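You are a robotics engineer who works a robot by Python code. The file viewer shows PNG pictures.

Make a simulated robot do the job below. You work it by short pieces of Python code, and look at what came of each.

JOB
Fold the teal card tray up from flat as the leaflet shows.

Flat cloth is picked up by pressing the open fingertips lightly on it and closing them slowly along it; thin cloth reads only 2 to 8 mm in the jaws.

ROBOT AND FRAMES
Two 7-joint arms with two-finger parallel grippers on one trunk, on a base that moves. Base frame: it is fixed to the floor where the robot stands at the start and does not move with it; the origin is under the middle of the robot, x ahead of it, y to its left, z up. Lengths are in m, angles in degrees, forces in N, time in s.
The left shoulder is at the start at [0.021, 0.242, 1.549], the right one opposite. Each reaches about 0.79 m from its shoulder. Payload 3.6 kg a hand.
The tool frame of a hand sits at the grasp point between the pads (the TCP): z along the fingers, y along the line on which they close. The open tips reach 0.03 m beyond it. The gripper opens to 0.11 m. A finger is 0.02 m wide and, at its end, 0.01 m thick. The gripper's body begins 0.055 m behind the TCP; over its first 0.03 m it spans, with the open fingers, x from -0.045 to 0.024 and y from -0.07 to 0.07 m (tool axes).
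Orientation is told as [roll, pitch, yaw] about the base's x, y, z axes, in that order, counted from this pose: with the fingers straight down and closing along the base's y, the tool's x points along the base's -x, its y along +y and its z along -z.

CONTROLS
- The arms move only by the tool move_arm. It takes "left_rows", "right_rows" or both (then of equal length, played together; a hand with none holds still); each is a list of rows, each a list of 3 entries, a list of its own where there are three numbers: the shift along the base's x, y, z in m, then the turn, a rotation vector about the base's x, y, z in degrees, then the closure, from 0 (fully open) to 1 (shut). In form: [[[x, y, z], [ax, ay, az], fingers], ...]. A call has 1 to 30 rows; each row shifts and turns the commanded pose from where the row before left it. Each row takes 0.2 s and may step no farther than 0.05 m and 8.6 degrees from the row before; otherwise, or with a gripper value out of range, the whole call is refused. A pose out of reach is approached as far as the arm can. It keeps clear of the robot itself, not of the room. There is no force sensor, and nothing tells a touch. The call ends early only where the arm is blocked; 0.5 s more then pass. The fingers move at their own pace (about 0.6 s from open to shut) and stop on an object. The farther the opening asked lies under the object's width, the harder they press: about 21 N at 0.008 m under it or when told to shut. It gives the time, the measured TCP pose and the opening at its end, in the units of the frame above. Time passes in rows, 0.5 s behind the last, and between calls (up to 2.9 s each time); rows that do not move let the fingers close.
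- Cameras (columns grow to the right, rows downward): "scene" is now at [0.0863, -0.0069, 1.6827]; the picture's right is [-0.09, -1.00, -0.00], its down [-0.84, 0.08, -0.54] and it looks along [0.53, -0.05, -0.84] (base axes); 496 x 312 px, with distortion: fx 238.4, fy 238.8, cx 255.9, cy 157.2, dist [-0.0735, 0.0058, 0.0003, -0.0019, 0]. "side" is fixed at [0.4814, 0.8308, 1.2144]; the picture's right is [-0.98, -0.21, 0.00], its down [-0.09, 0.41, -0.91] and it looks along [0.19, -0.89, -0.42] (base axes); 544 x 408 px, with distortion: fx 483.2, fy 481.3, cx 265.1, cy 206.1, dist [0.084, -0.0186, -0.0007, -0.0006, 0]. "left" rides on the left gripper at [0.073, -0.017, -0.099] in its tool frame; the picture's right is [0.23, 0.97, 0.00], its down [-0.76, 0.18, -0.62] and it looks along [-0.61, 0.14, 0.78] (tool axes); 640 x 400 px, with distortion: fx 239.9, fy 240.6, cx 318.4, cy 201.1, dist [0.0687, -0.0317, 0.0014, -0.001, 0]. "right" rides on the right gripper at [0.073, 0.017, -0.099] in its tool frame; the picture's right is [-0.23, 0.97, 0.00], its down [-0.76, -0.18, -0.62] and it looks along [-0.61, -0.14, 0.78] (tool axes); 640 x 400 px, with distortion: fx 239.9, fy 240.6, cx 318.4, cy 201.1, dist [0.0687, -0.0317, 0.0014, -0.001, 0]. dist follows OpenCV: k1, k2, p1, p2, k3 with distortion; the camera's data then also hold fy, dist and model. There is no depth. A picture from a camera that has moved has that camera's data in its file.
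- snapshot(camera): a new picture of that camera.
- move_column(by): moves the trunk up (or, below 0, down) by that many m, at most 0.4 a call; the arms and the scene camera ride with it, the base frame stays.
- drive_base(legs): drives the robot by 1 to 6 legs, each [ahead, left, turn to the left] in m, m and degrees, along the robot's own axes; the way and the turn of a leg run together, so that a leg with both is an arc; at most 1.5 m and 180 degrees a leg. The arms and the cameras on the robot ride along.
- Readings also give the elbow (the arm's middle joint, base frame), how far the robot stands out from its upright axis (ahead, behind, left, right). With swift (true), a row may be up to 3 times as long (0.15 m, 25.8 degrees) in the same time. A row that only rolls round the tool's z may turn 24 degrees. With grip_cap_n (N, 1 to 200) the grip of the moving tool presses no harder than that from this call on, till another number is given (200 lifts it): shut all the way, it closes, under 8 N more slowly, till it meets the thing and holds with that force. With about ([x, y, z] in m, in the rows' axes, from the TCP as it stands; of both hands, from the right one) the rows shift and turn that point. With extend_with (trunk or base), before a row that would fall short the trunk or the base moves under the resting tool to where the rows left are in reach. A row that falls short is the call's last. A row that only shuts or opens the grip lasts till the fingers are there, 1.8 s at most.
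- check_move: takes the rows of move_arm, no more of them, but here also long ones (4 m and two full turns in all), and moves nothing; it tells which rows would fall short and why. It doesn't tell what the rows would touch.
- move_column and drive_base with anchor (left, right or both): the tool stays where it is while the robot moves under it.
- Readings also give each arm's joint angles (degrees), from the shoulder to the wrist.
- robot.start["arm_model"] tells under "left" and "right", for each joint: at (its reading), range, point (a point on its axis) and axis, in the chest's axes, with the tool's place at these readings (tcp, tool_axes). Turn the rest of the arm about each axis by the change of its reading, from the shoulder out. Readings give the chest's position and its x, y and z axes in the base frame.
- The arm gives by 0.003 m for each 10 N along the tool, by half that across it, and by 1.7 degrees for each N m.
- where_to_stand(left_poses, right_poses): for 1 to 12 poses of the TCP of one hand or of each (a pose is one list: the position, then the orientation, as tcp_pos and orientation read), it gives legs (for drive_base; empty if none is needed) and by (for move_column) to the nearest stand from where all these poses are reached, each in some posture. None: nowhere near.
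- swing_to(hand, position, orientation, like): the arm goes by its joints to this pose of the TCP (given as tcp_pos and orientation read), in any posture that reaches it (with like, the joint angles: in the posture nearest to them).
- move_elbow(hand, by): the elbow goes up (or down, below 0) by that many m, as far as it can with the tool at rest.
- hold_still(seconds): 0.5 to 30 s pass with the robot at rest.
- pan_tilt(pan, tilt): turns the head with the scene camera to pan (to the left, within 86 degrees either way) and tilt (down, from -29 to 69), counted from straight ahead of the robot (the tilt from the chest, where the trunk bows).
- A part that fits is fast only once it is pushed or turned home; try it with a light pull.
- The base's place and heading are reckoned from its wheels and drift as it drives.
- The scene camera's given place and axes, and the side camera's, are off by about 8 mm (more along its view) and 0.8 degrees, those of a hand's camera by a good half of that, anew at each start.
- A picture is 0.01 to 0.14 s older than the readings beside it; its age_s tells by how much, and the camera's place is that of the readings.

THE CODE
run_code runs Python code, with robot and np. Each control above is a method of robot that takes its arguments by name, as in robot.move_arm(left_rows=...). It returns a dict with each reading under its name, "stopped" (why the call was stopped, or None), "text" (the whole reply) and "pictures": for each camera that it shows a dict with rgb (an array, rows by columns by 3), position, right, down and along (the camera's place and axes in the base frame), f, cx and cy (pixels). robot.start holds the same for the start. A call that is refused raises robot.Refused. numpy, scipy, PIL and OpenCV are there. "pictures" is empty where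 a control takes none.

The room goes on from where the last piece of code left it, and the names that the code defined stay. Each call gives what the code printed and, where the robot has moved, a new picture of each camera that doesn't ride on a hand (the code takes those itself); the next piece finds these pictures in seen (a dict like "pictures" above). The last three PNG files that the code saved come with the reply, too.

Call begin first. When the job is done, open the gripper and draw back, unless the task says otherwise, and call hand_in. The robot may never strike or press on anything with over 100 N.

Request:
begin()

```text
The code runs in /workdir/runs/start0.
t: 0.0
left_tcp_pos: [0.3452, 0.0402, 1.063]
left_orientation: [0.1, 0.0, 0.1]
left_grip_width: 0.1099
left_joint angles: [11.4, -4.3, -33.6, 84.5, 42.8, -118.7, 74.2]
left_elbow: [0.1032, 0.2017, 1.251]
right_tcp_pos: [0.361, -0.3084, 1.0574]
right_orientation: [0.0, 0.0, -0.1]
right_grip_width: 0.1098
right_joint angles: [6.4, -4.2, 16.7, 92.1, 133.5, 119.6, 122.4]
right_elbow: [0.0809, -0.2264, 1.2422]
trunk travel left (down, up): [-0.662, 0.101]
robot x, y, heading: [0.0009, 0.0005, 0.3]
stands out: [0.419, 0.277, 0.301, 0.379]
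chest position: [0.002, 0.0001, 1.5487]
chest axes: [[1.0, 0.0, -0.0027], [0.0, 1.0, 0.0001], [0.0027, -0.0001, 1.0]]
head pan, tilt: [-5.2, 57.5]
at 0 s; pictures: scene, side
```

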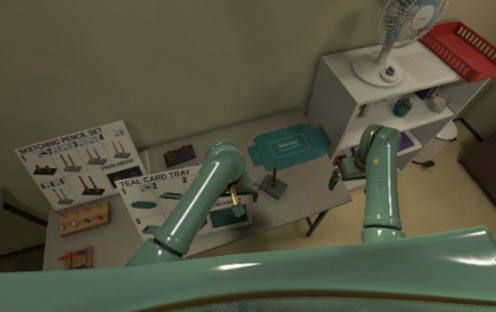

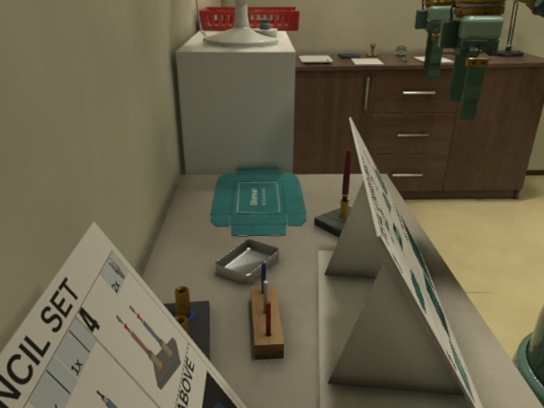

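```python
from PIL import Image
import cv2, json
print(robot.start.keys())
def save(p,name,scale=2):
    im=Image.fromarray(p['rgb'])
    im=im.resize((int(im.width*scale),int(im.height*scale)),Image.LANCZOS)
    im.save(name)
def snap(c,scale=2,name=None):
    r=robot.snapshot(camera=c)
    p=r['pictures'][c]
    save(p,name or c+'.png',scale)
    return p
pl=snap('left'); pr=snap('right'); ps=snap('scene',3)
for p in (pl,pr,ps): print({k:v for k,v in p.items() if k!='rgb'})
print(robot.start['arm_model'])
```

```text
dict_keys(['stopped', 'text', 't', 'left_tcp_pos', 'left_orientation', 'left_grip_width', 'left_joint angles', 'left_elbow', 'right_tcp_pos', 'right_orientation', 'right_grip_width', 'right_joint angles', 'right_elbow', 'trunk travel left (down, up)', 'robot x, y, heading', 'stands out', 'chest position', 'chest axes', 'head pan, tilt', 'pictures', 'arm_model'])
{'position': array([0.2728, 0.0241, 1.1607]), 'right': array([-2.281e-01,  9.736e-01,  4.000e-04]), 'down': array([0.7619, 0.1783, 0.6226]), 'along': array([ 0.6061,  0.1424, -0.7825]), 'f': 239.9, 'cx': 318.4, 'cy': 201.1, 'fy': 240.6, 'dist': array([ 0.0687, -0.0317,  0.0014, -0.001 ,  0.    ]), 'model': 'radial', 'age_s': 0.129}
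{'position': array([ 0.2875, -0.2931,  1.1583]), 'right': array([0.2281, 0.9737, 0.0019]), 'down': array([ 0.7606, -0.1793,  0.6239]), 'along': array([ 0.6078, -0.1408, -0.7815]), 'f': 239.9, 'cx': 318.4, 'cy': 201.1, 'fy': 240.6, 'dist': array([ 0.0687, -0.0317,  0.0014, -0.001 ,  0.    ]), 'model': 'radial', 'age_s': 0.115}
{'position': array([ 0.0863, -0.0069,  1.6827]), 'right': array([-9.010e-02, -9.959e-01, -1.000e-04]), 'down': array([-0.8404,  0.0761, -0.5365]), 'along': array([ 0.5344, -0.0483, -0.8439]), 'f': 238.4, 'cx': 255.9, 'cy': 157.2, 'fy': 238.8, 'dist': array([-0.0735,  0.0058,  0.0003, -0.0019,  0.    ]), 'model': 'radial', 'age_s': 0.138}
{'left': {'at': [11.39, -4.34, -33.64, 84.53, 42.81, -118.65, 74.22], 'range': [[-66.0, 170.0], [-23.0, 147.0], [-147.0, 147.0], [2.0, 144.0], [-164.0, 164.0], [-164.0, 164.0], [-172.0, 172.0]], 'point': [[0.0196, 0.1738, 0.0002], [0.0196, 0.2418, 0.0002], [0.038, 0.2347, -0.0913], [0.1046, 0.2021, -0.2987], [0.184, 0.1501, -0.3174], [0.3451, 0.041, -0.2955], [0.3453, 0.041, -0.3505]], 'axis': [[0.0, -1.0, 0.0001], [0.9803, 0.0, 0.1977], [-0.1971, 0.0758, 0.9774], [-0.5554, -0.8302, -0.0476], [-0.823, 0.557, -0.1117], [-0.8347, -0.2353, 0.4979], [-0.0027, 0.0002, 1.0]], 'slides': [False, False, False, False, False, False, False], 'tcp': [0.3456, 0.041, -0.4855], 'tool_axes': [[-1.0, 0.0, -0.0027], [0.0, 1.0, -0.0002], [0.0027, -0.0002, -1.0]]}, 'right': {'at': [6.39, -4.21, 16.69, 92.12, 133.5, 119.58, 122.41], 'range': [[-66.0, 170.0], [-23.0, 147.0], [-147.0, 147.0], [2.0, 144.0], [-164.0, 164.0], [-164.0, 164.0], [-172.0, 172.0]], 'point': [[0.0196, -0.1736, 0.0003], [0.0196, -0.2416, 0.0003], [0.03, -0.2347, -0.0925], [0.0821, -0.227, -0.3064], [0.1739, -0.2518, -0.3239], [0.3599, -0.3084, -0.2999], [0.36, -0.3084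, -0.3549]], 'axis': [[0.0, -1.0, 0.0001], [-0.9938, 0.0, -0.1116], [0.1113, 0.0734, -0.9911], [-0.2776, -0.9553, -0.1019], [0.9495, -0.289, 0.1226], [0.7324, 0.4643, -0.498], [0.0028, 0.0003, -1.0]], 'slides': [False, False, False, False, False, False, False], 'tcp': [0.3604, -0.3084, -0.4899], 'tool_axes': [[-1.0, 0.0, -0.0028], [0.0, 1.0, 0.0003], [0.0028, 0.0003, -1.0]]}}
at 0 s; pictures: left.png, right.png, scene.png
```

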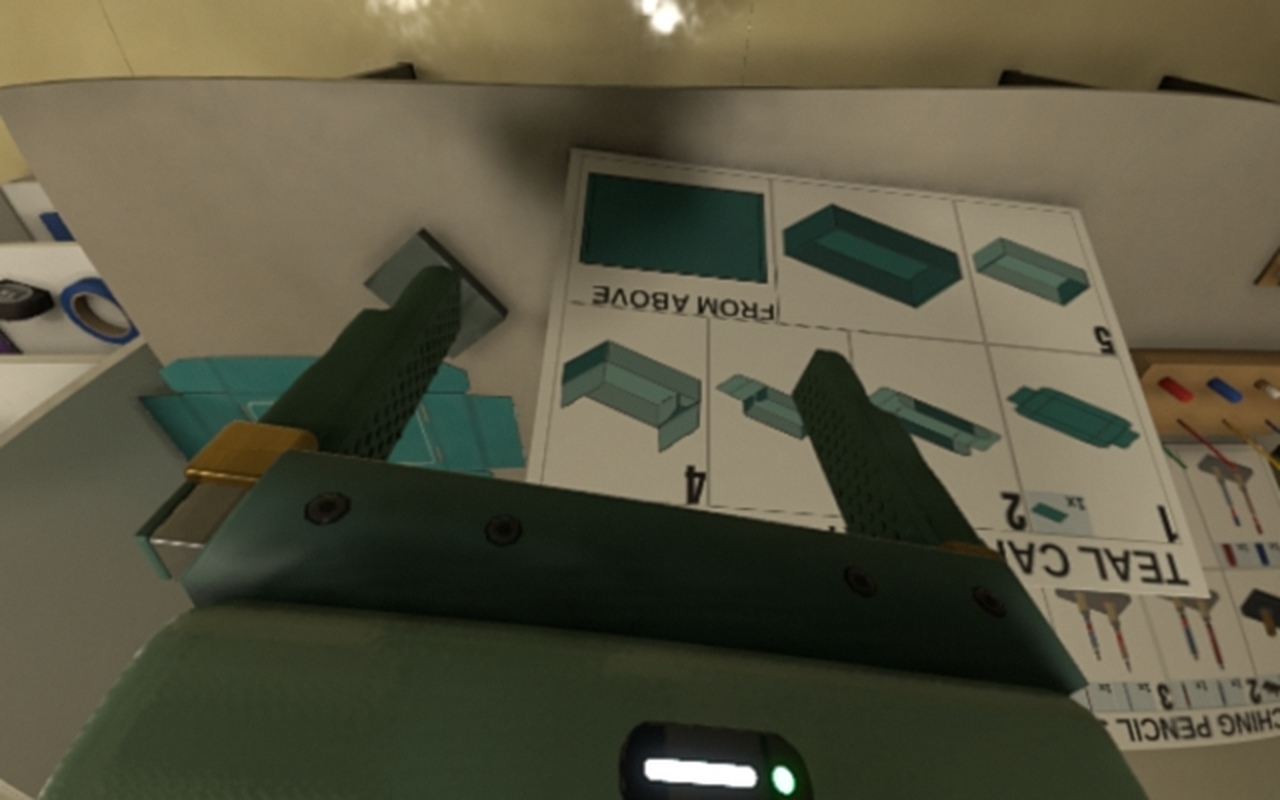

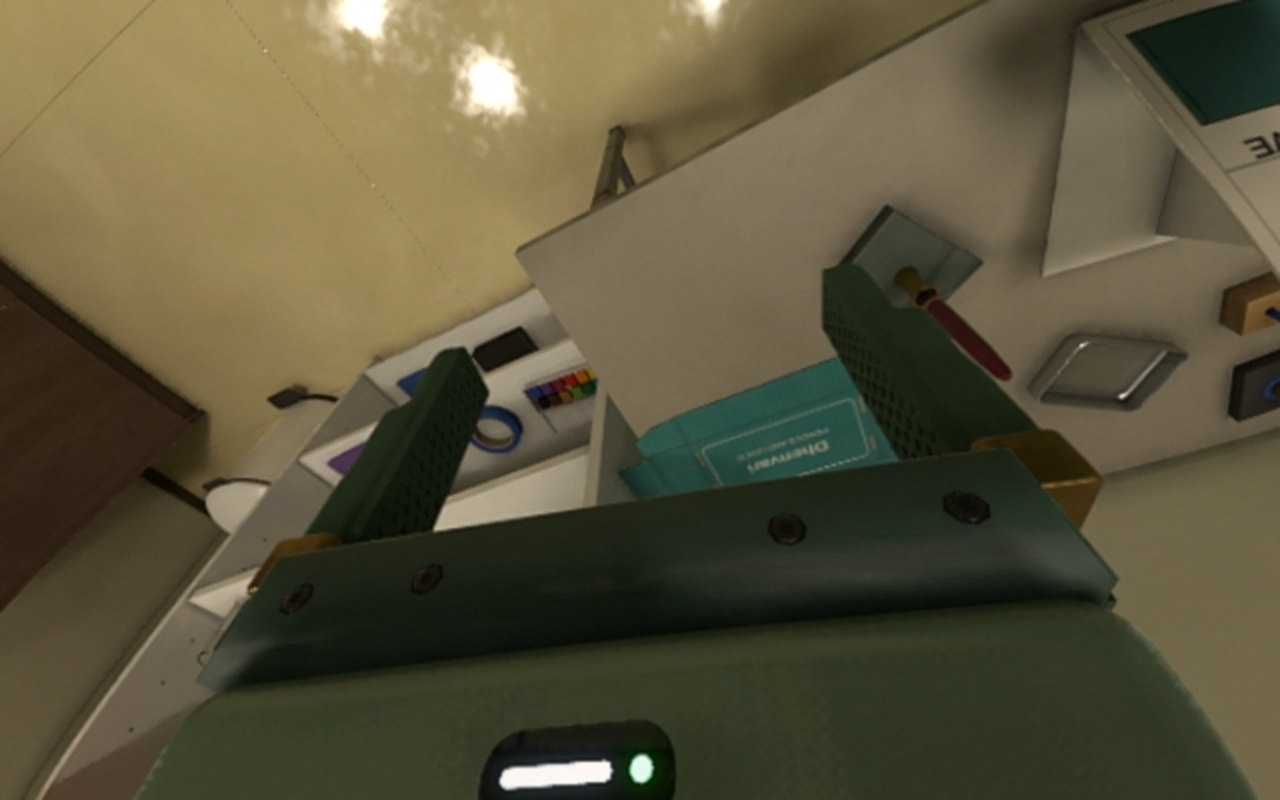

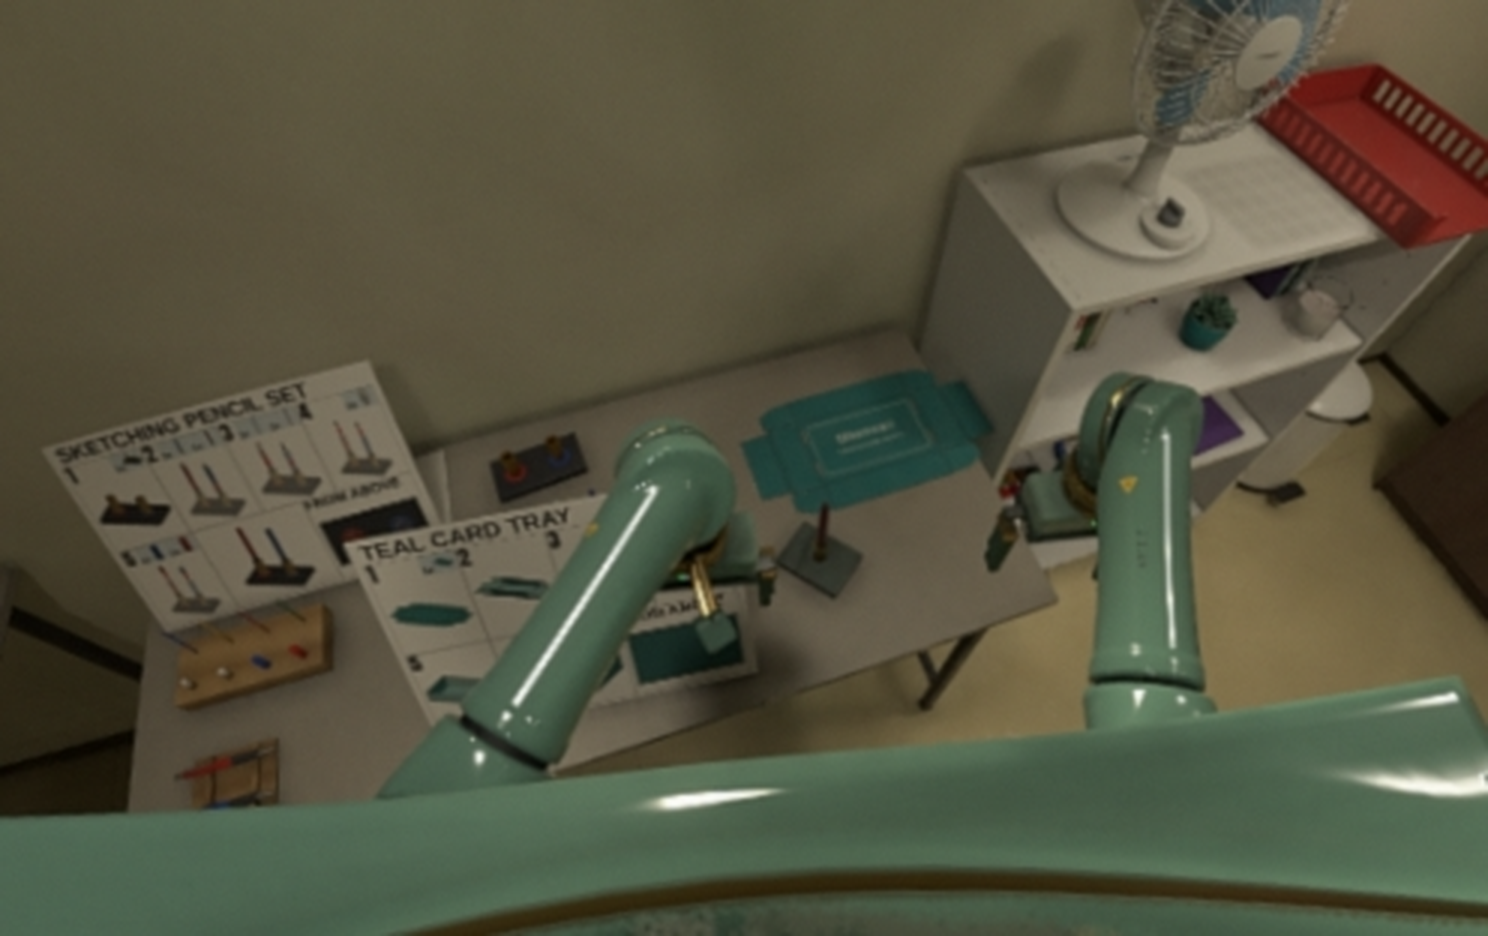

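```python
from scipy.spatial.transform import Rotation as Rot
def K_of(p): return np.array([[p['f'],0,p['cx']],[0,p.get('fy',p['f']),p['cy']],[0,0,1.]])
def Rc(p):
    R=np.array([p['right'],p['down'],p['along']],float)
    U,_,Vt=np.linalg.svd(R); return U@Vt
def ray(p,u,v):
    x=cv2.undistortPointsIter(np.array([[[u,v]]],float),K_of(p),np.array(p['dist'],float),None,None,(3,100,1e-9))[0,0]
    d=Rc(p).T@np.array([x[0],x[1],1.]); return d/np.linalg.norm(d)
def proj(p,P):
    P=np.atleast_2d(np.array(P,float))
    Q=(P-np.array(p['position']))@Rc(p).T
    uv,_=cv2.projectPoints(Q,np.zeros(3),np.zeros(3),K_of(p),np.array(p['dist'],float))
    return uv[:,0,:]
def onz(p,u,v,z):
    d=ray(p,u,v); o=np.array(p['position']); return o+d*(z-o[2])/d[2]
def tri(obs):
    A=np.zeros((3,3));b=np.zeros(3)
    for p,u,v in obs:
        d=ray(p,u,v);M=np.eye(3)-np.outer(d,d);A+=M;b+=M@np.array(p['position'])
    X=np.linalg.solve(A,b)
    return X,[np.round(proj(p,X)[0]-[u,v],1) for p,u,v in obs]
def crop(p,box,name,scale=4,rot=False,gain=1.0):
    im=Image.fromarray(np.clip(p['rgb'].astype(float)*gain,0,255).astype(np.uint8)).crop(box)
    im=im.resize((int(im.width*scale),int(im.height*scale)),Image.BICUBIC)
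    if rot: im=im.rotate(180)
    im.save(name)
crop(pl,(255,60,620,310),'a.png',4,True,1.4)
pside=snap('side',2.5)
```

```text
at 0 s; pictures: a.png, side.png
```

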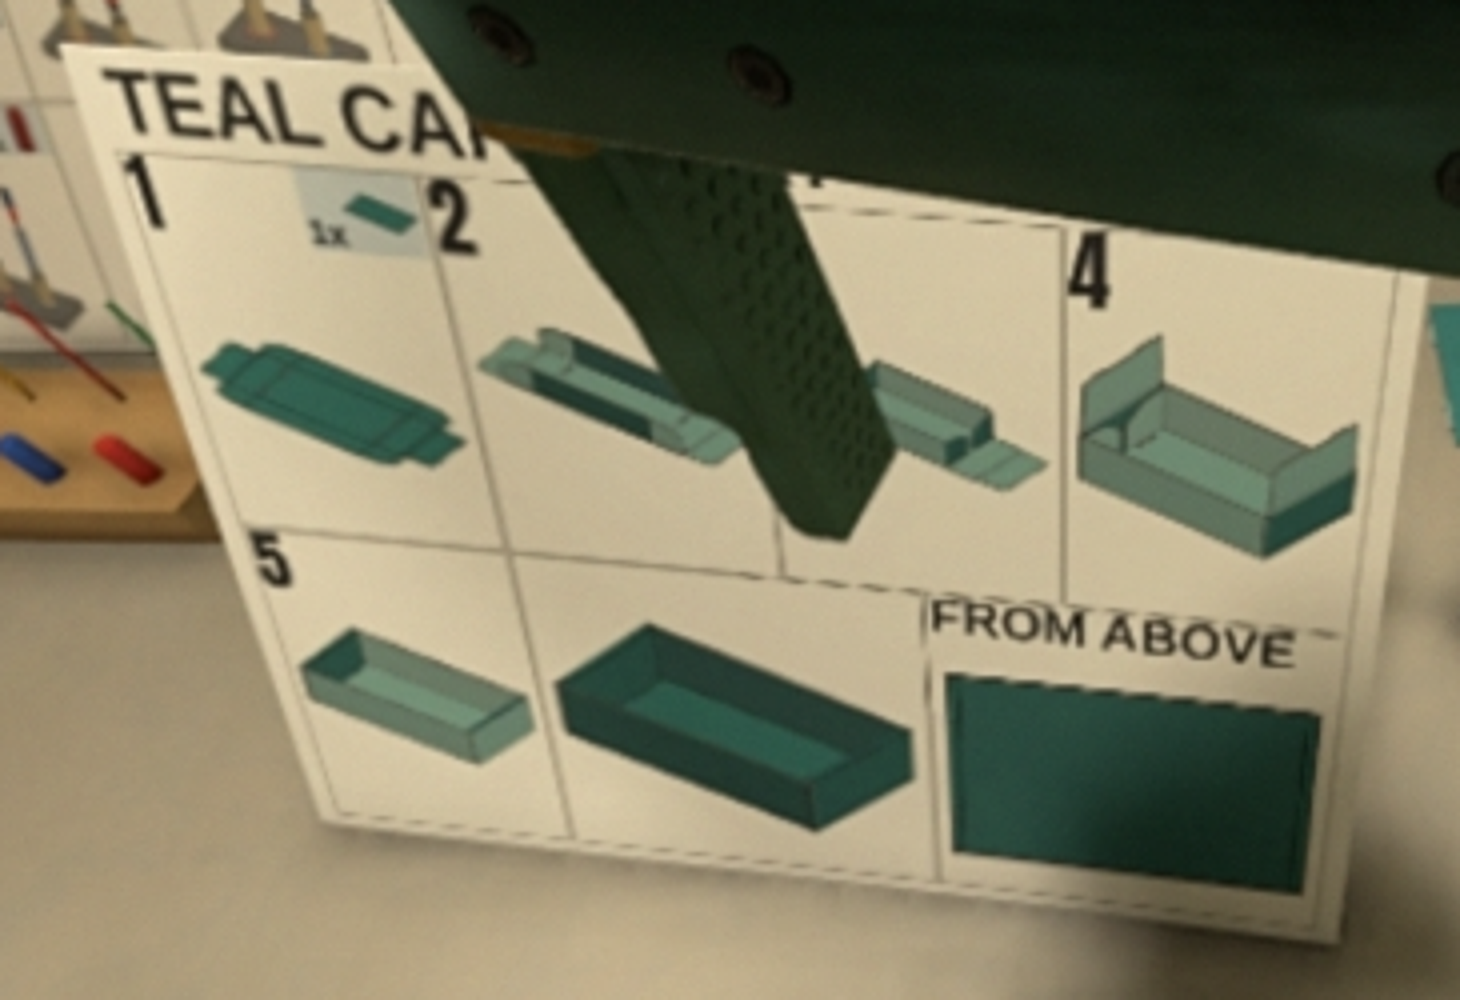

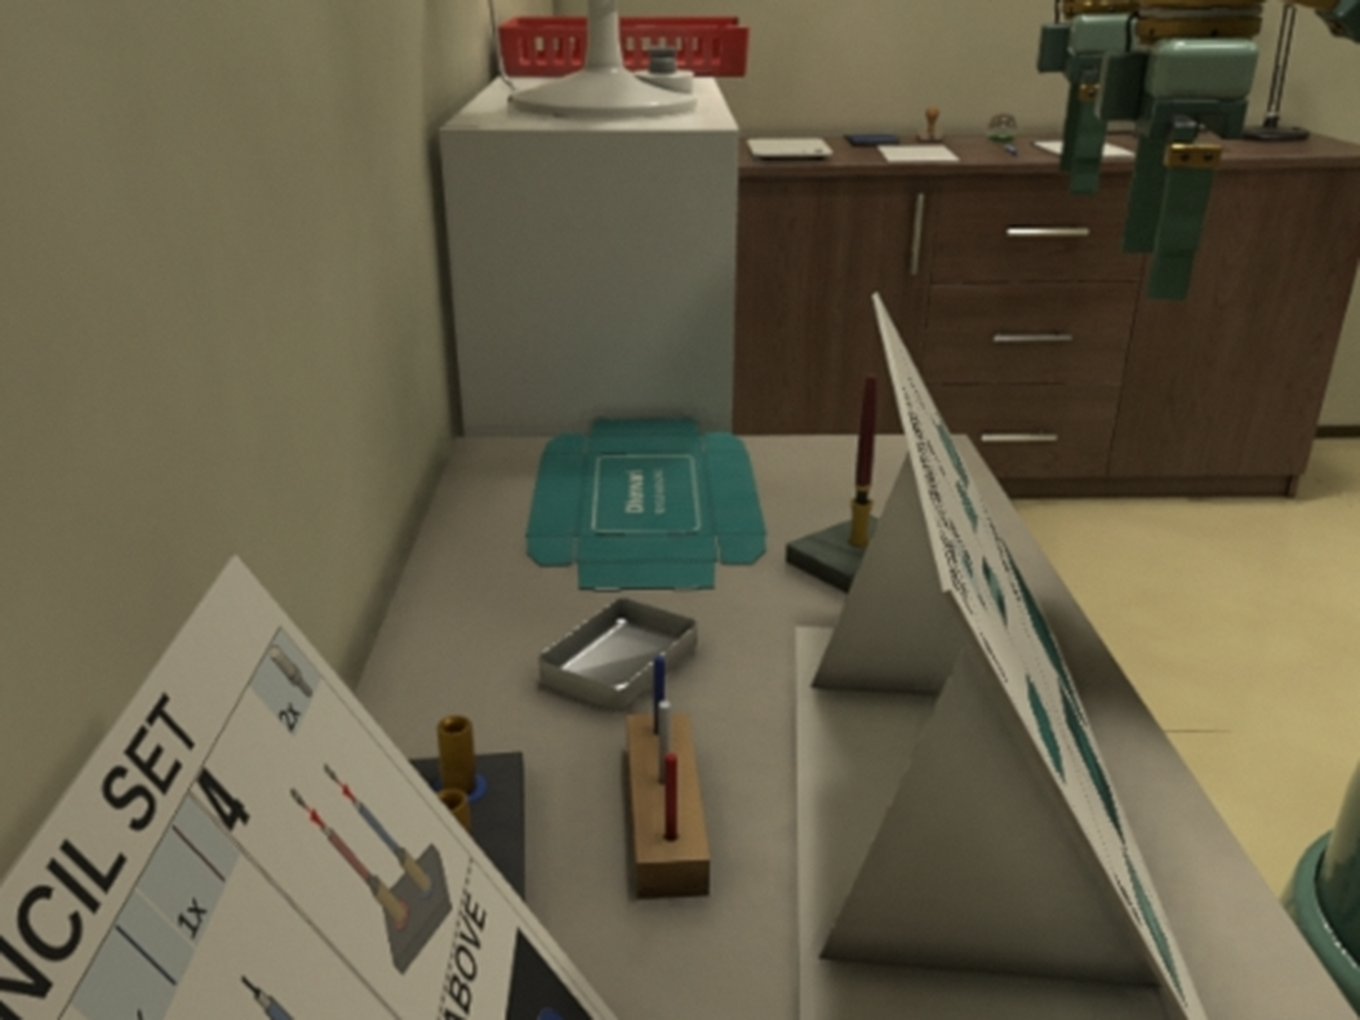

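```python
# points in upscaled coordinates -> px
def U(u,v,s): return ((u+0.5)/s-0.5,(v+0.5)/s-0.5)
pts={
 'table_near_right':[(ps,*U(1056,601,3)),(pr,*U(516,251,2)),(pside,*U(968,435,2.5))],
 'table_far_right':[(ps,*U(903,328,3)),(pside,*U(452,437,2.5))],
 'leaf_TL':[(ps,*U(344,543,3)),(pl,*U(1210,596,2)),(pside,*U(944,589,2.5))],
 'leaf_BR':[(ps,*U(759,671,3)),(pl,*U(571,148,2)),(pr,*U(1083,22,2))],
 'pen_top':[(ps,*U(826,506,3)),(pr,*U(1009,377,2)),(pside,*U(871,377,2.5))],
 'blank_left_near':[(ps,*U(761,500,3)),(pl,*U(513,396,2)),(pside,*U(714,587,2.5))],
 'blank_left_far':[(ps,*U(742,442,3)),(pl,*U(525,467,2)),(pside,*U(579,589,2.5))],
 'blank_right_near':[(ps,*U(993,431,3)),(pl,*U(139,397,2)),(pr,*U(619,471,2)),(pside,*U(695,418,2.5))],
 'blank_right_far':[(ps,*U(963,381,3)),(pside,*U(594,419,2.5))],
 'shelf_top_near_left':[(ps,*U(1076,309,3)),(pside,*U(738,128,2.5))],
 'shelf_top_far_left':[(ps,*U(965,169,3)),(pside,*U(441,128,2.5))],
}
for k,v in pts.items():
    X,e=tri(v); print(k,np.round(X,3),e)
```

```text
table_near_right [ 0.421 -0.437  0.745] [array([-1.5,  2.2]), array([-2.7,  0.9]), array([-2.5, -1.8])]
table_far_right [ 0.966 -0.331  0.737] [array([0. , 0.8]), array([-1.1, -1. ])]
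leaf_TL [0.464 0.422 1.001] [array([-0.3,  1.4]), array([-1.1,  1.6]), array([-2.5, -1.2])]
leaf_BR [ 0.363 -0.013  0.756] [array([-1.6,  1.4]), array([-4.8,  0.5]), array([-0.2,  2.2])]
pen_top [ 0.514 -0.113  0.91 ] [array([-1.1,  1.6]), array([-3.7,  0.9]), array([-1.4, -2.3])]
blank_left_near [ 0.627 -0.04   0.74 ] [array([-0.9,  1.7]), array([-2.5,  1.5]), array([-1.7, -0.5])]
blank_left_far [ 0.737 -0.018  0.738] [array([-1. ,  1.7]), array([-2.5,  1. ]), array([-2. , -0.9])]
blank_right_near [ 0.714 -0.421  0.744] [array([-1.5,  2.4]), array([-2.3,  2.1]), array([-2.1,  1.6]), array([-1.4, -0.4])]
blank_right_far [ 0.828 -0.407  0.742] [array([0. , 1.2]), array([-1.7, -1.5])]
shelf_top_near_left [ 0.679 -0.442  1.055] [array([0. , 1.9]), array([-2. , -2.1])]
shelf_top_far_left [ 0.97  -0.375  1.055] [array([0.2, 1.6]), array([-1.8, -2.2])]
at 0 s; pictures: none, as the robot has not moved
```

```python
R0=np.diag([-1.,1,-1])
def Rof(rpy): return Rot.from_euler('xyz',rpy,degrees=True).as_matrix()@R0
def rpy_of(R): return Rot.from_matrix(R@R0.T).as_euler('xyz',degrees=True)
last=robot.start
S={h:{'p':np.array(last[h+'_tcp_pos'],float),'R':Rof(last[h+'_orientation']),'g':0.0} for h in('left','right')}
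def sync(r=None,hands=('left','right')):
    r=r or last
    for h in hands:
        S[h]['p']=np.array(r[h+'_tcp_pos'],float);S[h]['R']=Rof(r[h+'_orientation'])
def show(r=None):
    r=r or last
    print('t',r['t'],'stopped:',r['stopped'])
    for h in('left','right'):
        print(' ',h,r[h+'_tcp_pos'],r[h+'_orientation'],'w',r[h+'_grip_width'],'err mm',np.round((np.array(r[h+'_tcp_pos'])-S[h]['p'])*1000,1),'j',r[h+'_joint angles'])
def interp(p0,R0_,g0,p1,R1,g1,step,astep,n=None):
    rv=Rot.from_matrix(R1@R0_.T).as_rotvec()
    if n is None: n=max(1,int(np.ceil(np.linalg.norm(p1-p0)/step-1e-9)),int(np.ceil(np.degrees(np.linalg.norm(rv))/astep-1e-9)))
    return [(p0+(p1-p0)*k/n,Rot.from_rotvec(rv*k/n).as_matrix()@R0_,g1) for k in range(1,n+1)]
def path(h,wps,step=0.03,astep=7):
    p,R,g=S[h]['p'],S[h]['R'],S[h]['g'];out=[]
    for w in wps:
        p1=p if w[0] is None else np.array(w[0],float)
        R1=R if len(w)<2 or w[1] is None else (np.array(w[1]) if np.shape(w[1])==(3,3) else Rof(w[1]))
        g1=g if len(w)<3 or w[2] is None else w[2]
        out+=interp(p,R,g,p1,R1,g1,step,astep);p,R,g=p1,R1,g1
    return out
def rows_of(h,poses):
    p,R=S[h]['p'],S[h]['R'];rows=[]
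    for p1,R1,g in poses:
        rows.append([[float(x) for x in p1-p],[float(x) for x in np.degrees(Rot.from_matrix(R1@R.T).as_rotvec())],float(g)]);p,R=p1,R1
    return rows
def play(left=None,right=None,quiet=False,**kw):
    global last
    P={h:list(v) for h,v in(('left',left),('right',right)) if v}
    n=max(len(v) for v in P.values())
    for h in P: P[h]+= [P[h][-1]]*(n-len(P[h]))
    for i in range(0,n,30):
        args={h+'_rows':rows_of(h,P[h][i:i+30]) for h in P}
        last=robot.move_arm(**args,**kw)
        for h in P:
            p,R,g=P[h][i:i+30][-1];S[h].update(p=p,R=R,g=g)
        if last['stopped']:
            print('STOPPED',last['text'][:600]); show(); sync(hands=tuple(P)); return False
    if not quiet: show()
    return True
def go(h,*wps,step=0.03,astep=7,**kw):
    return play(**{h:path(h,wps,step,astep)},**kw)
def chk(h,*wps):
    r=robot.check_move(**{h+'_rows':rows_of(h,path(h,wps,0.1,25))}); print(r['text'][:700]); return r
chk('left',([0.33,0.17,1.06],[0,-35,0]))
go('left',([0.33,0.17,1.06],[0,-35,0]))
pl=snap('left'); crop(pl,(0,0,640,400),'left.png',2.4,True,1.3)
```

```text
every row is in reach
t 1.9 stopped: None
  left [0.3315, 0.1694, 1.0583] [-0.1, -35.2, 0.2] w 0.1099 err mm [ 1.5 -0.6 -1.7] j [-5.6, 27.3, -41.7, 109.0, 9.1, -73.6, 73.6]
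  right [0.3614, -0.3087, 1.0569] [0.0, 0.0, -0.1] w 0.1098 err mm [ 0.4 -0.3 -0.5] j [6.5, -4.2, 16.8, 91.9, 133.6, 119.4, 122.5]
at 2 s; pictures: scene, side, left.png
```

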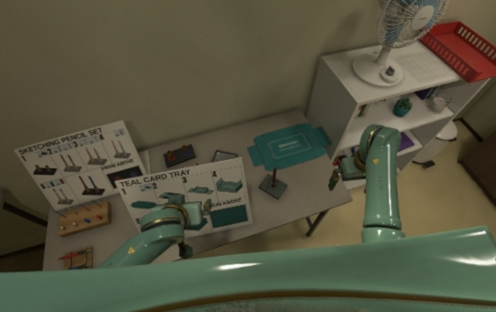

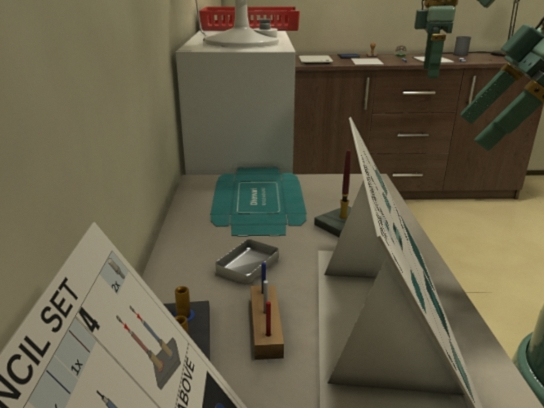

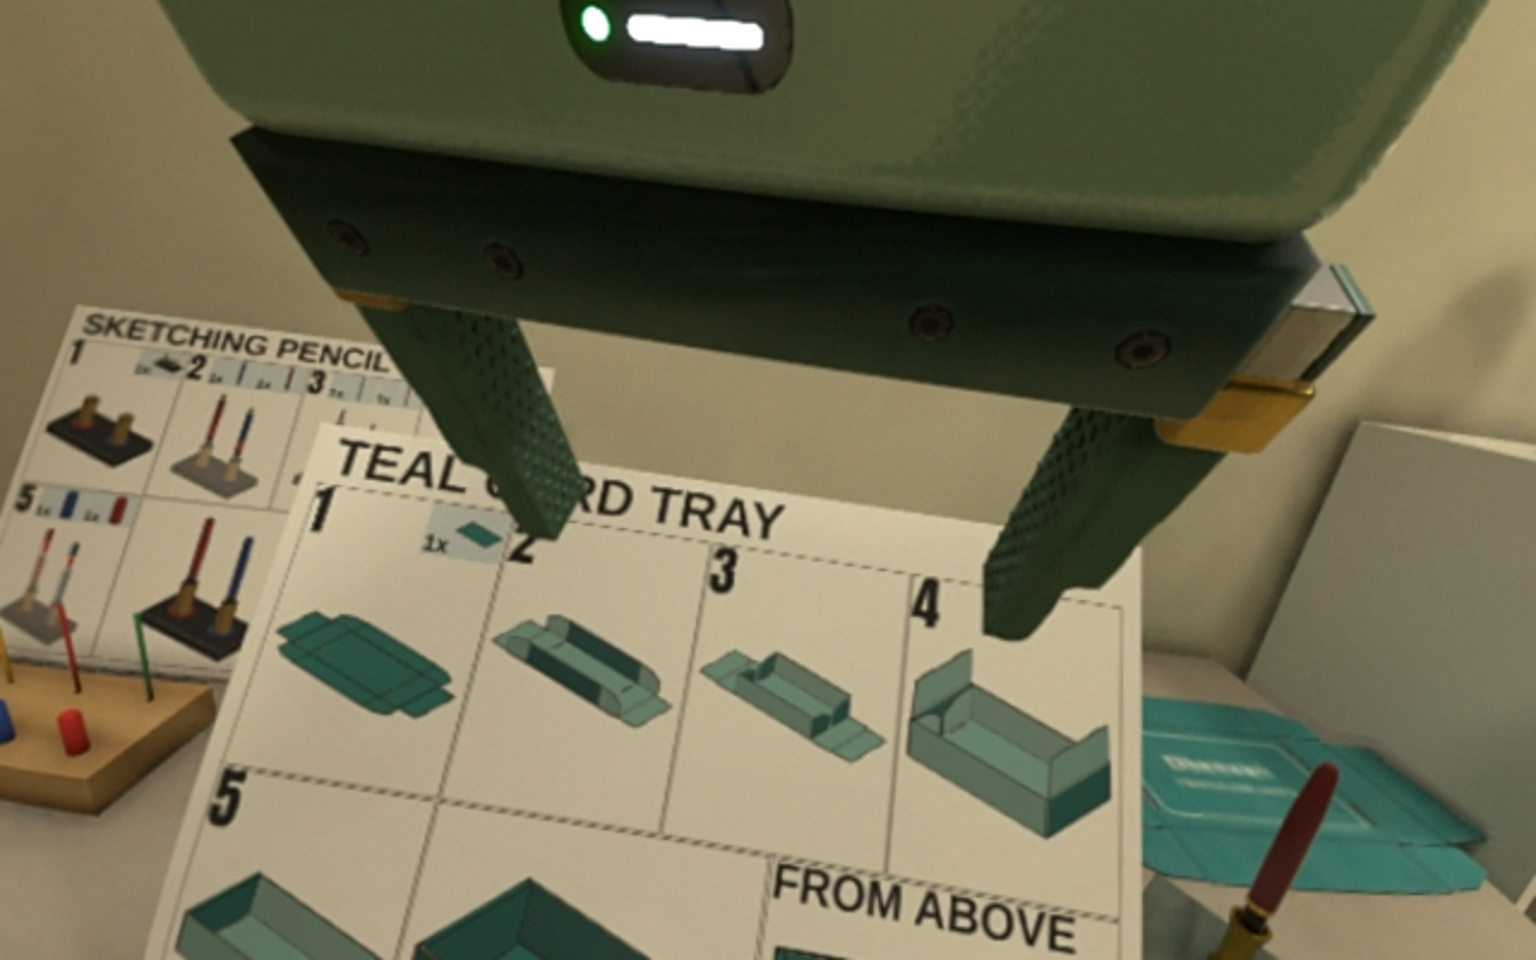

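```python
go('left',([0.41,0.17,1.02],[0,-42,8]))
pl=snap('left'); crop(pl,(100,0,600,220),'left.png',3.2,True,1.3)
go('left',([0.38,0.18,1.02],[0,-15,8]))
pl2=snap('left'); crop(pl2,(100,0,600,240),'left2.png',3.2,True,1.3)
```

```text
t 3.0 stopped: None
  left [0.4106, 0.1709, 1.0208] [0.2, -42.0, 7.8] w 0.1099 err mm [0.6 0.9 0.8] j [4.1, 18.0, -41.6, 86.9, -4.4, -62.2, 79.8]
  right [0.3602, -0.3085, 1.0573] [0.0, 0.0, -0.1] w 0.1098 err mm [-0.8 -0.1 -0.1] j [6.4, -4.2, 16.7, 92.0, 133.5, 119.5, 122.4]
t 4.5 stopped: None
  left [0.3792, 0.1797, 1.0209] [-0.3, -15.3, 7.8] w 0.1099 err mm [-0.8 -0.3  0.9] j [7.8, 17.5, -34.7, 89.2, 34.6, -88.3, 68.1]
  right [0.3606, -0.3094, 1.0573] [0.0, 0.0, -0.1] w 0.1098 err mm [-0.4 -1.  -0.1] j [6.4, -4.2, 16.7, 92.0, 133.5, 119.5, 122.4]
at 4 s; pictures: scene, side, left.png, left2.png
```

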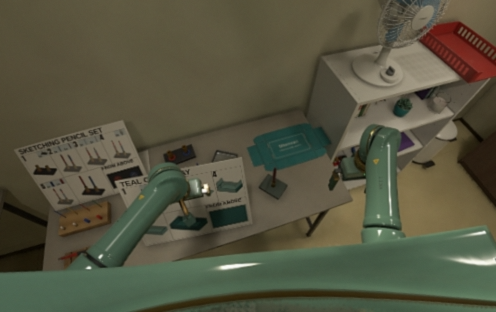

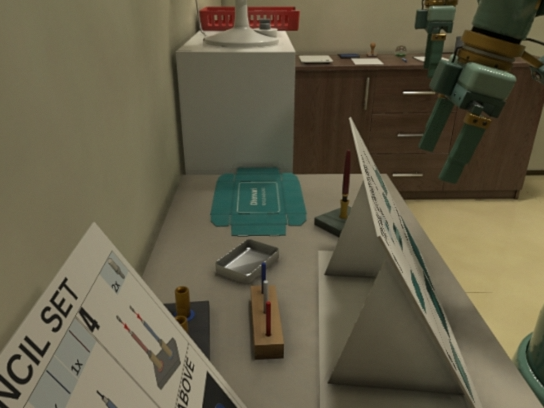

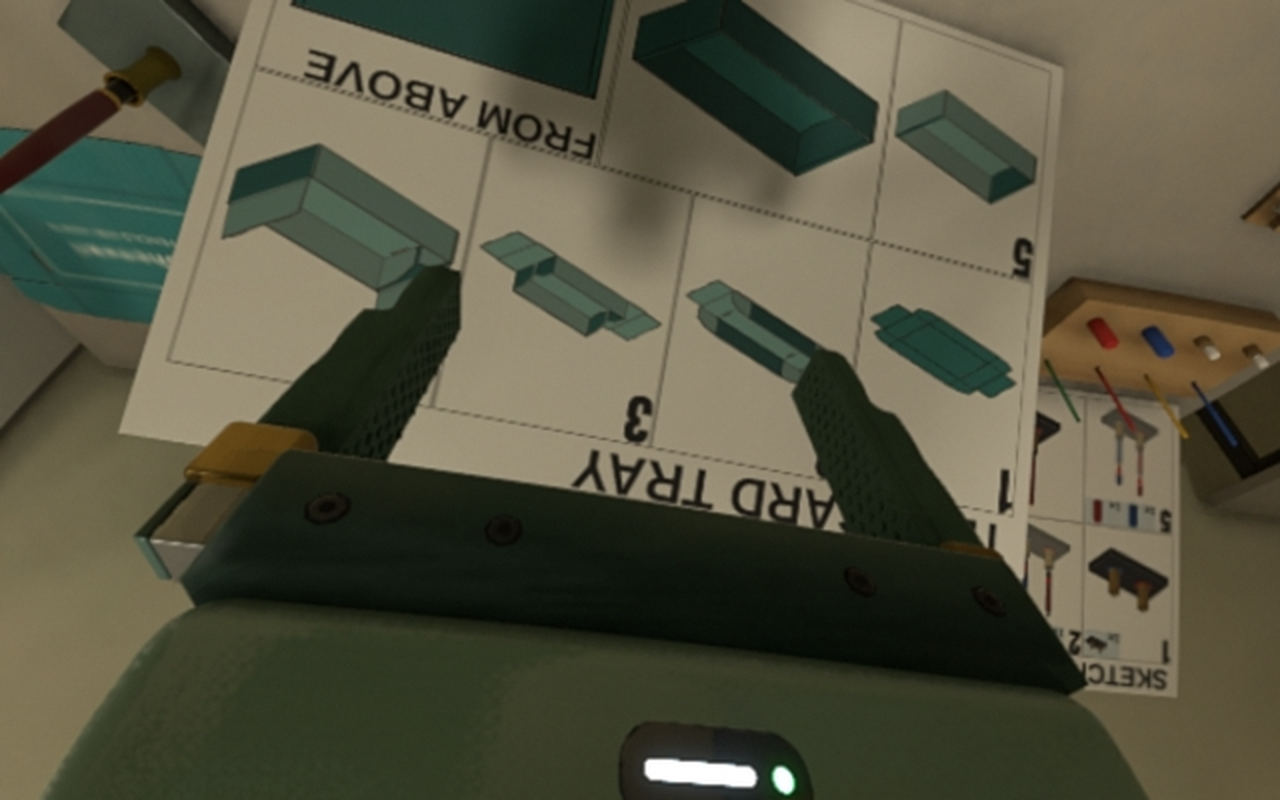

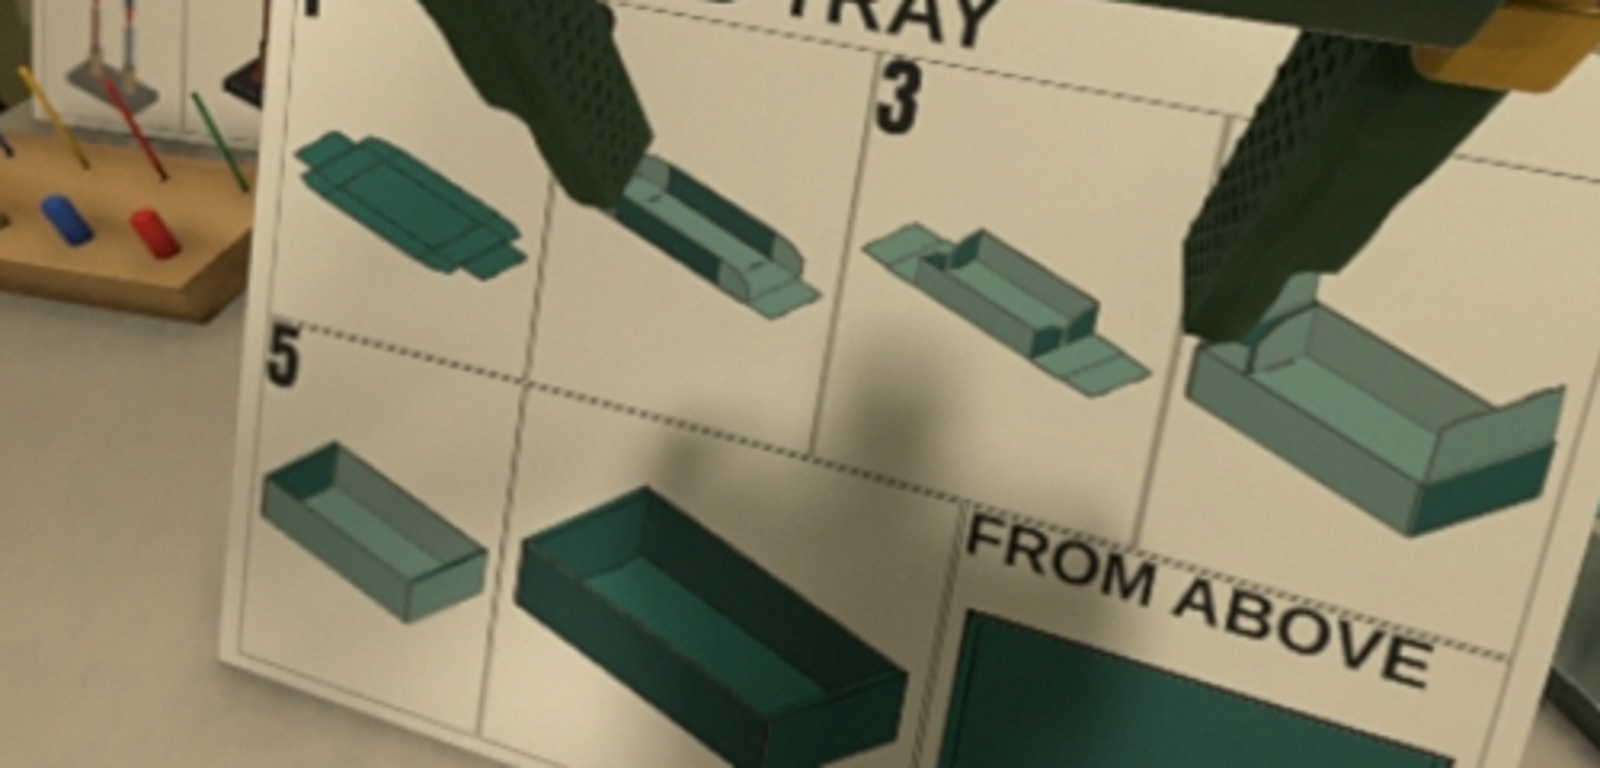

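```python
play(left=path('left',[([0.33,0.18,1.14],[0,0,0])]),right=path('right',[([0.33,-0.22,1.14],[0,0,0])]))
# target: heading +11, at table coords u=-0.02, v=-0.33
th=np.radians(11.0);uu=np.array([np.cos(th),np.sin(th),0]);vv=np.array([-np.sin(th),np.cos(th),0])
last=robot.drive_base(legs=[[-0.03,0,0],[0,0,10.7],[0.01,-0.33,0]]); sync(); print(last['text'])
```

```text
t 6.0 stopped: None
  left [0.3319, 0.1821, 1.1407] [-0.4, -0.3, -0.2] w 0.1099 err mm [1.9 2.1 0.7] j [6.6, 14.4, -22.8, 112.1, 74.8, -144.8, 85.9]
  right [0.3285, -0.2189, 1.1417] [0.0, -0.1, -0.1] w 0.1098 err mm [-1.5  1.1  1.7] j [0.9, -3.7, -1.4, 113.5, 112.8, 151.6, 116.6]
t: 9.9
left_tcp_pos: [0.3364, -0.0883, 1.1396]
left_orientation: [-0.3, 0.2, 10.2]
left_grip_width: 0.1099
left_joint angles: [6.8, 14.1, -22.9, 111.8, 75.2, -145.5, 86.5]
left_elbow: [0.0701, -0.0128, 1.2496]
right_tcp_pos: [0.4063, -0.4845, 1.1404]
right_orientation: [0.0, 0.0, 10.4]
right_grip_width: 0.1098
right_joint angles: [0.9, -3.6, -1.4, 113.4, 112.7, 151.9, 116.4]
right_elbow: [0.1385, -0.5369, 1.2397]
trunk travel left (down, up): [-0.663, 0.1]
robot x, y, heading: [0.0436, -0.3314, 10.2]
stands out: [0.387, 0.308, 0.373, 0.297]
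chest position: [0.0445, -0.3273, 1.5499]
chest axes: [[0.9836, 0.1803, -0.0027], [-0.1803, 0.9836, -0.0011], [0.0024, 0.0016, 1.0]]
head pan, tilt: [-5.2, 57.5]
at 10 s; pictures: scene, side
```

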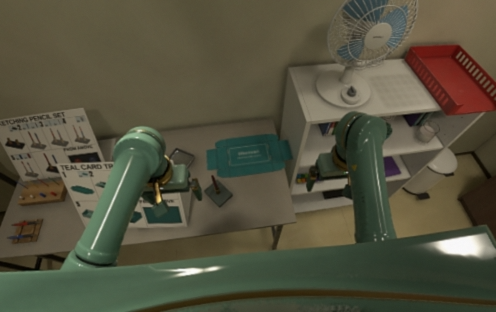

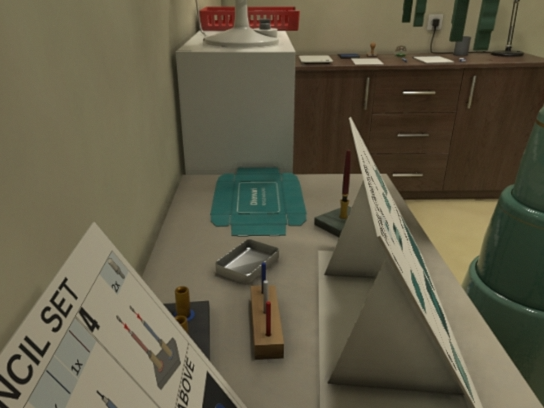

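```python
TH=11.0
def setframe(t):
    global TH,RT
    TH=t;RT=Rot.from_euler('z',TH,degrees=True).as_matrix()
setframe(11.0)
def T(u,v,z): return RT@np.array([u,v,z],float)
def Ti(P): return RT.T@np.array(P,float)
def O(r=0,p=0,y=0): return RT@Rof([r,p,y])
play(left=path('left',[(T(0.30,-0.2,1.17),O(0,-15,0))]),right=path('right',[(T(0.33,-0.47,1.17),O(0,-15,0))]))
last=robot.move_column(by=-0.22); sync(); print(last['text'])
last=robot.pan_tilt(pan=0,tilt=52); 
chk('right',(T(0.58,-0.37,0.97),O(0,-25,0)))
```

```text
t 11.6 stopped: None
  left [0.3337, -0.1404, 1.1707] [0.0, -14.9, 11.0] w 0.1099 err mm [ 1.1 -1.3  0.7] j [3.3, 13.6, -33.1, 123.6, 55.2, -135.2, 87.6]
  right [0.4117, -0.4005, 1.1719] [0.4, -15.0, 11.0] w 0.1098 err mm [-1.9 -2.1  1.9] j [-0.3, -4.0, -17.8, 118.6, 123.1, 132.4, 145.1]
t: 14.9
left_tcp_pos: [0.3324, -0.1409, 0.9516]
left_orientation: [-0.1, -14.9, 11.0]
left_grip_width: 0.1099
left_joint angles: [2.9, 13.9, -33.5, 126.5, 53.7, -135.6, 88.1]
left_elbow: [0.0494, -0.0201, 1.0254]
right_tcp_pos: [0.4152, -0.3989, 0.9506]
right_orientation: [0.3, -15.1, 11.0]
right_grip_width: 0.1098
right_joint angles: [-0.2, -3.2, -18.8, 121.3, 122.7, 132.6, 145.6]
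right_elbow: [0.1275, -0.5328, 1.0188]
trunk travel left (down, up): [-0.443, 0.32]
robot x, y, heading: [0.0436, -0.3312, 10.2]
stands out: [0.38, 0.308, 0.369, 0.298]
chest position: [0.0606, -0.3257, 1.3305]
chest axes: [[0.9824, 0.18, -0.0491], [-0.1802, 0.9836, -0.0001], [0.0483, 0.009, 0.9988]]
head pan, tilt: [-5.2, 57.5]
every row is in reach
at 16 s; pictures: scene, side
```

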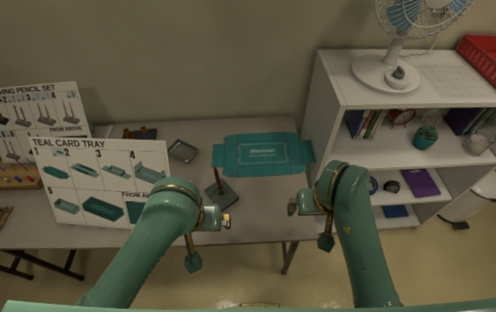

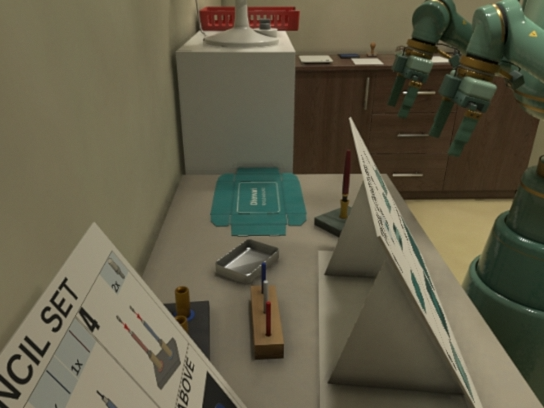

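```python
go('right',(T(0.42,-0.37,0.96),O(0,-20,0)),(T(0.64,-0.37,0.94),O(0,-22,0)))
pA=snap('right'); crop(pA,(0,0,640,280),'right.png',2.5,True,1.3)
ps=snap('scene',3)
```

```text
t 18.5 stopped: None
  left [0.3326, -0.1409, 0.9511] [0.0, -14.9, 11.0] w 0.1099 err mm [ 0.2  0.  -0.5] j [2.9, 13.6, -33.3, 126.9, 54.1, -136.5, 88.4]
  right [0.6143, -0.2581, 0.9485] [-0.1, -21.0, 10.8] w 0.1098 err mm [-84.5 -17.    8.5] j [39.9, -17.1, -15.5, 59.2, 139.5, 95.6, 172.7]
at 18 s; pictures: scene, side, right.png, scene.png
```

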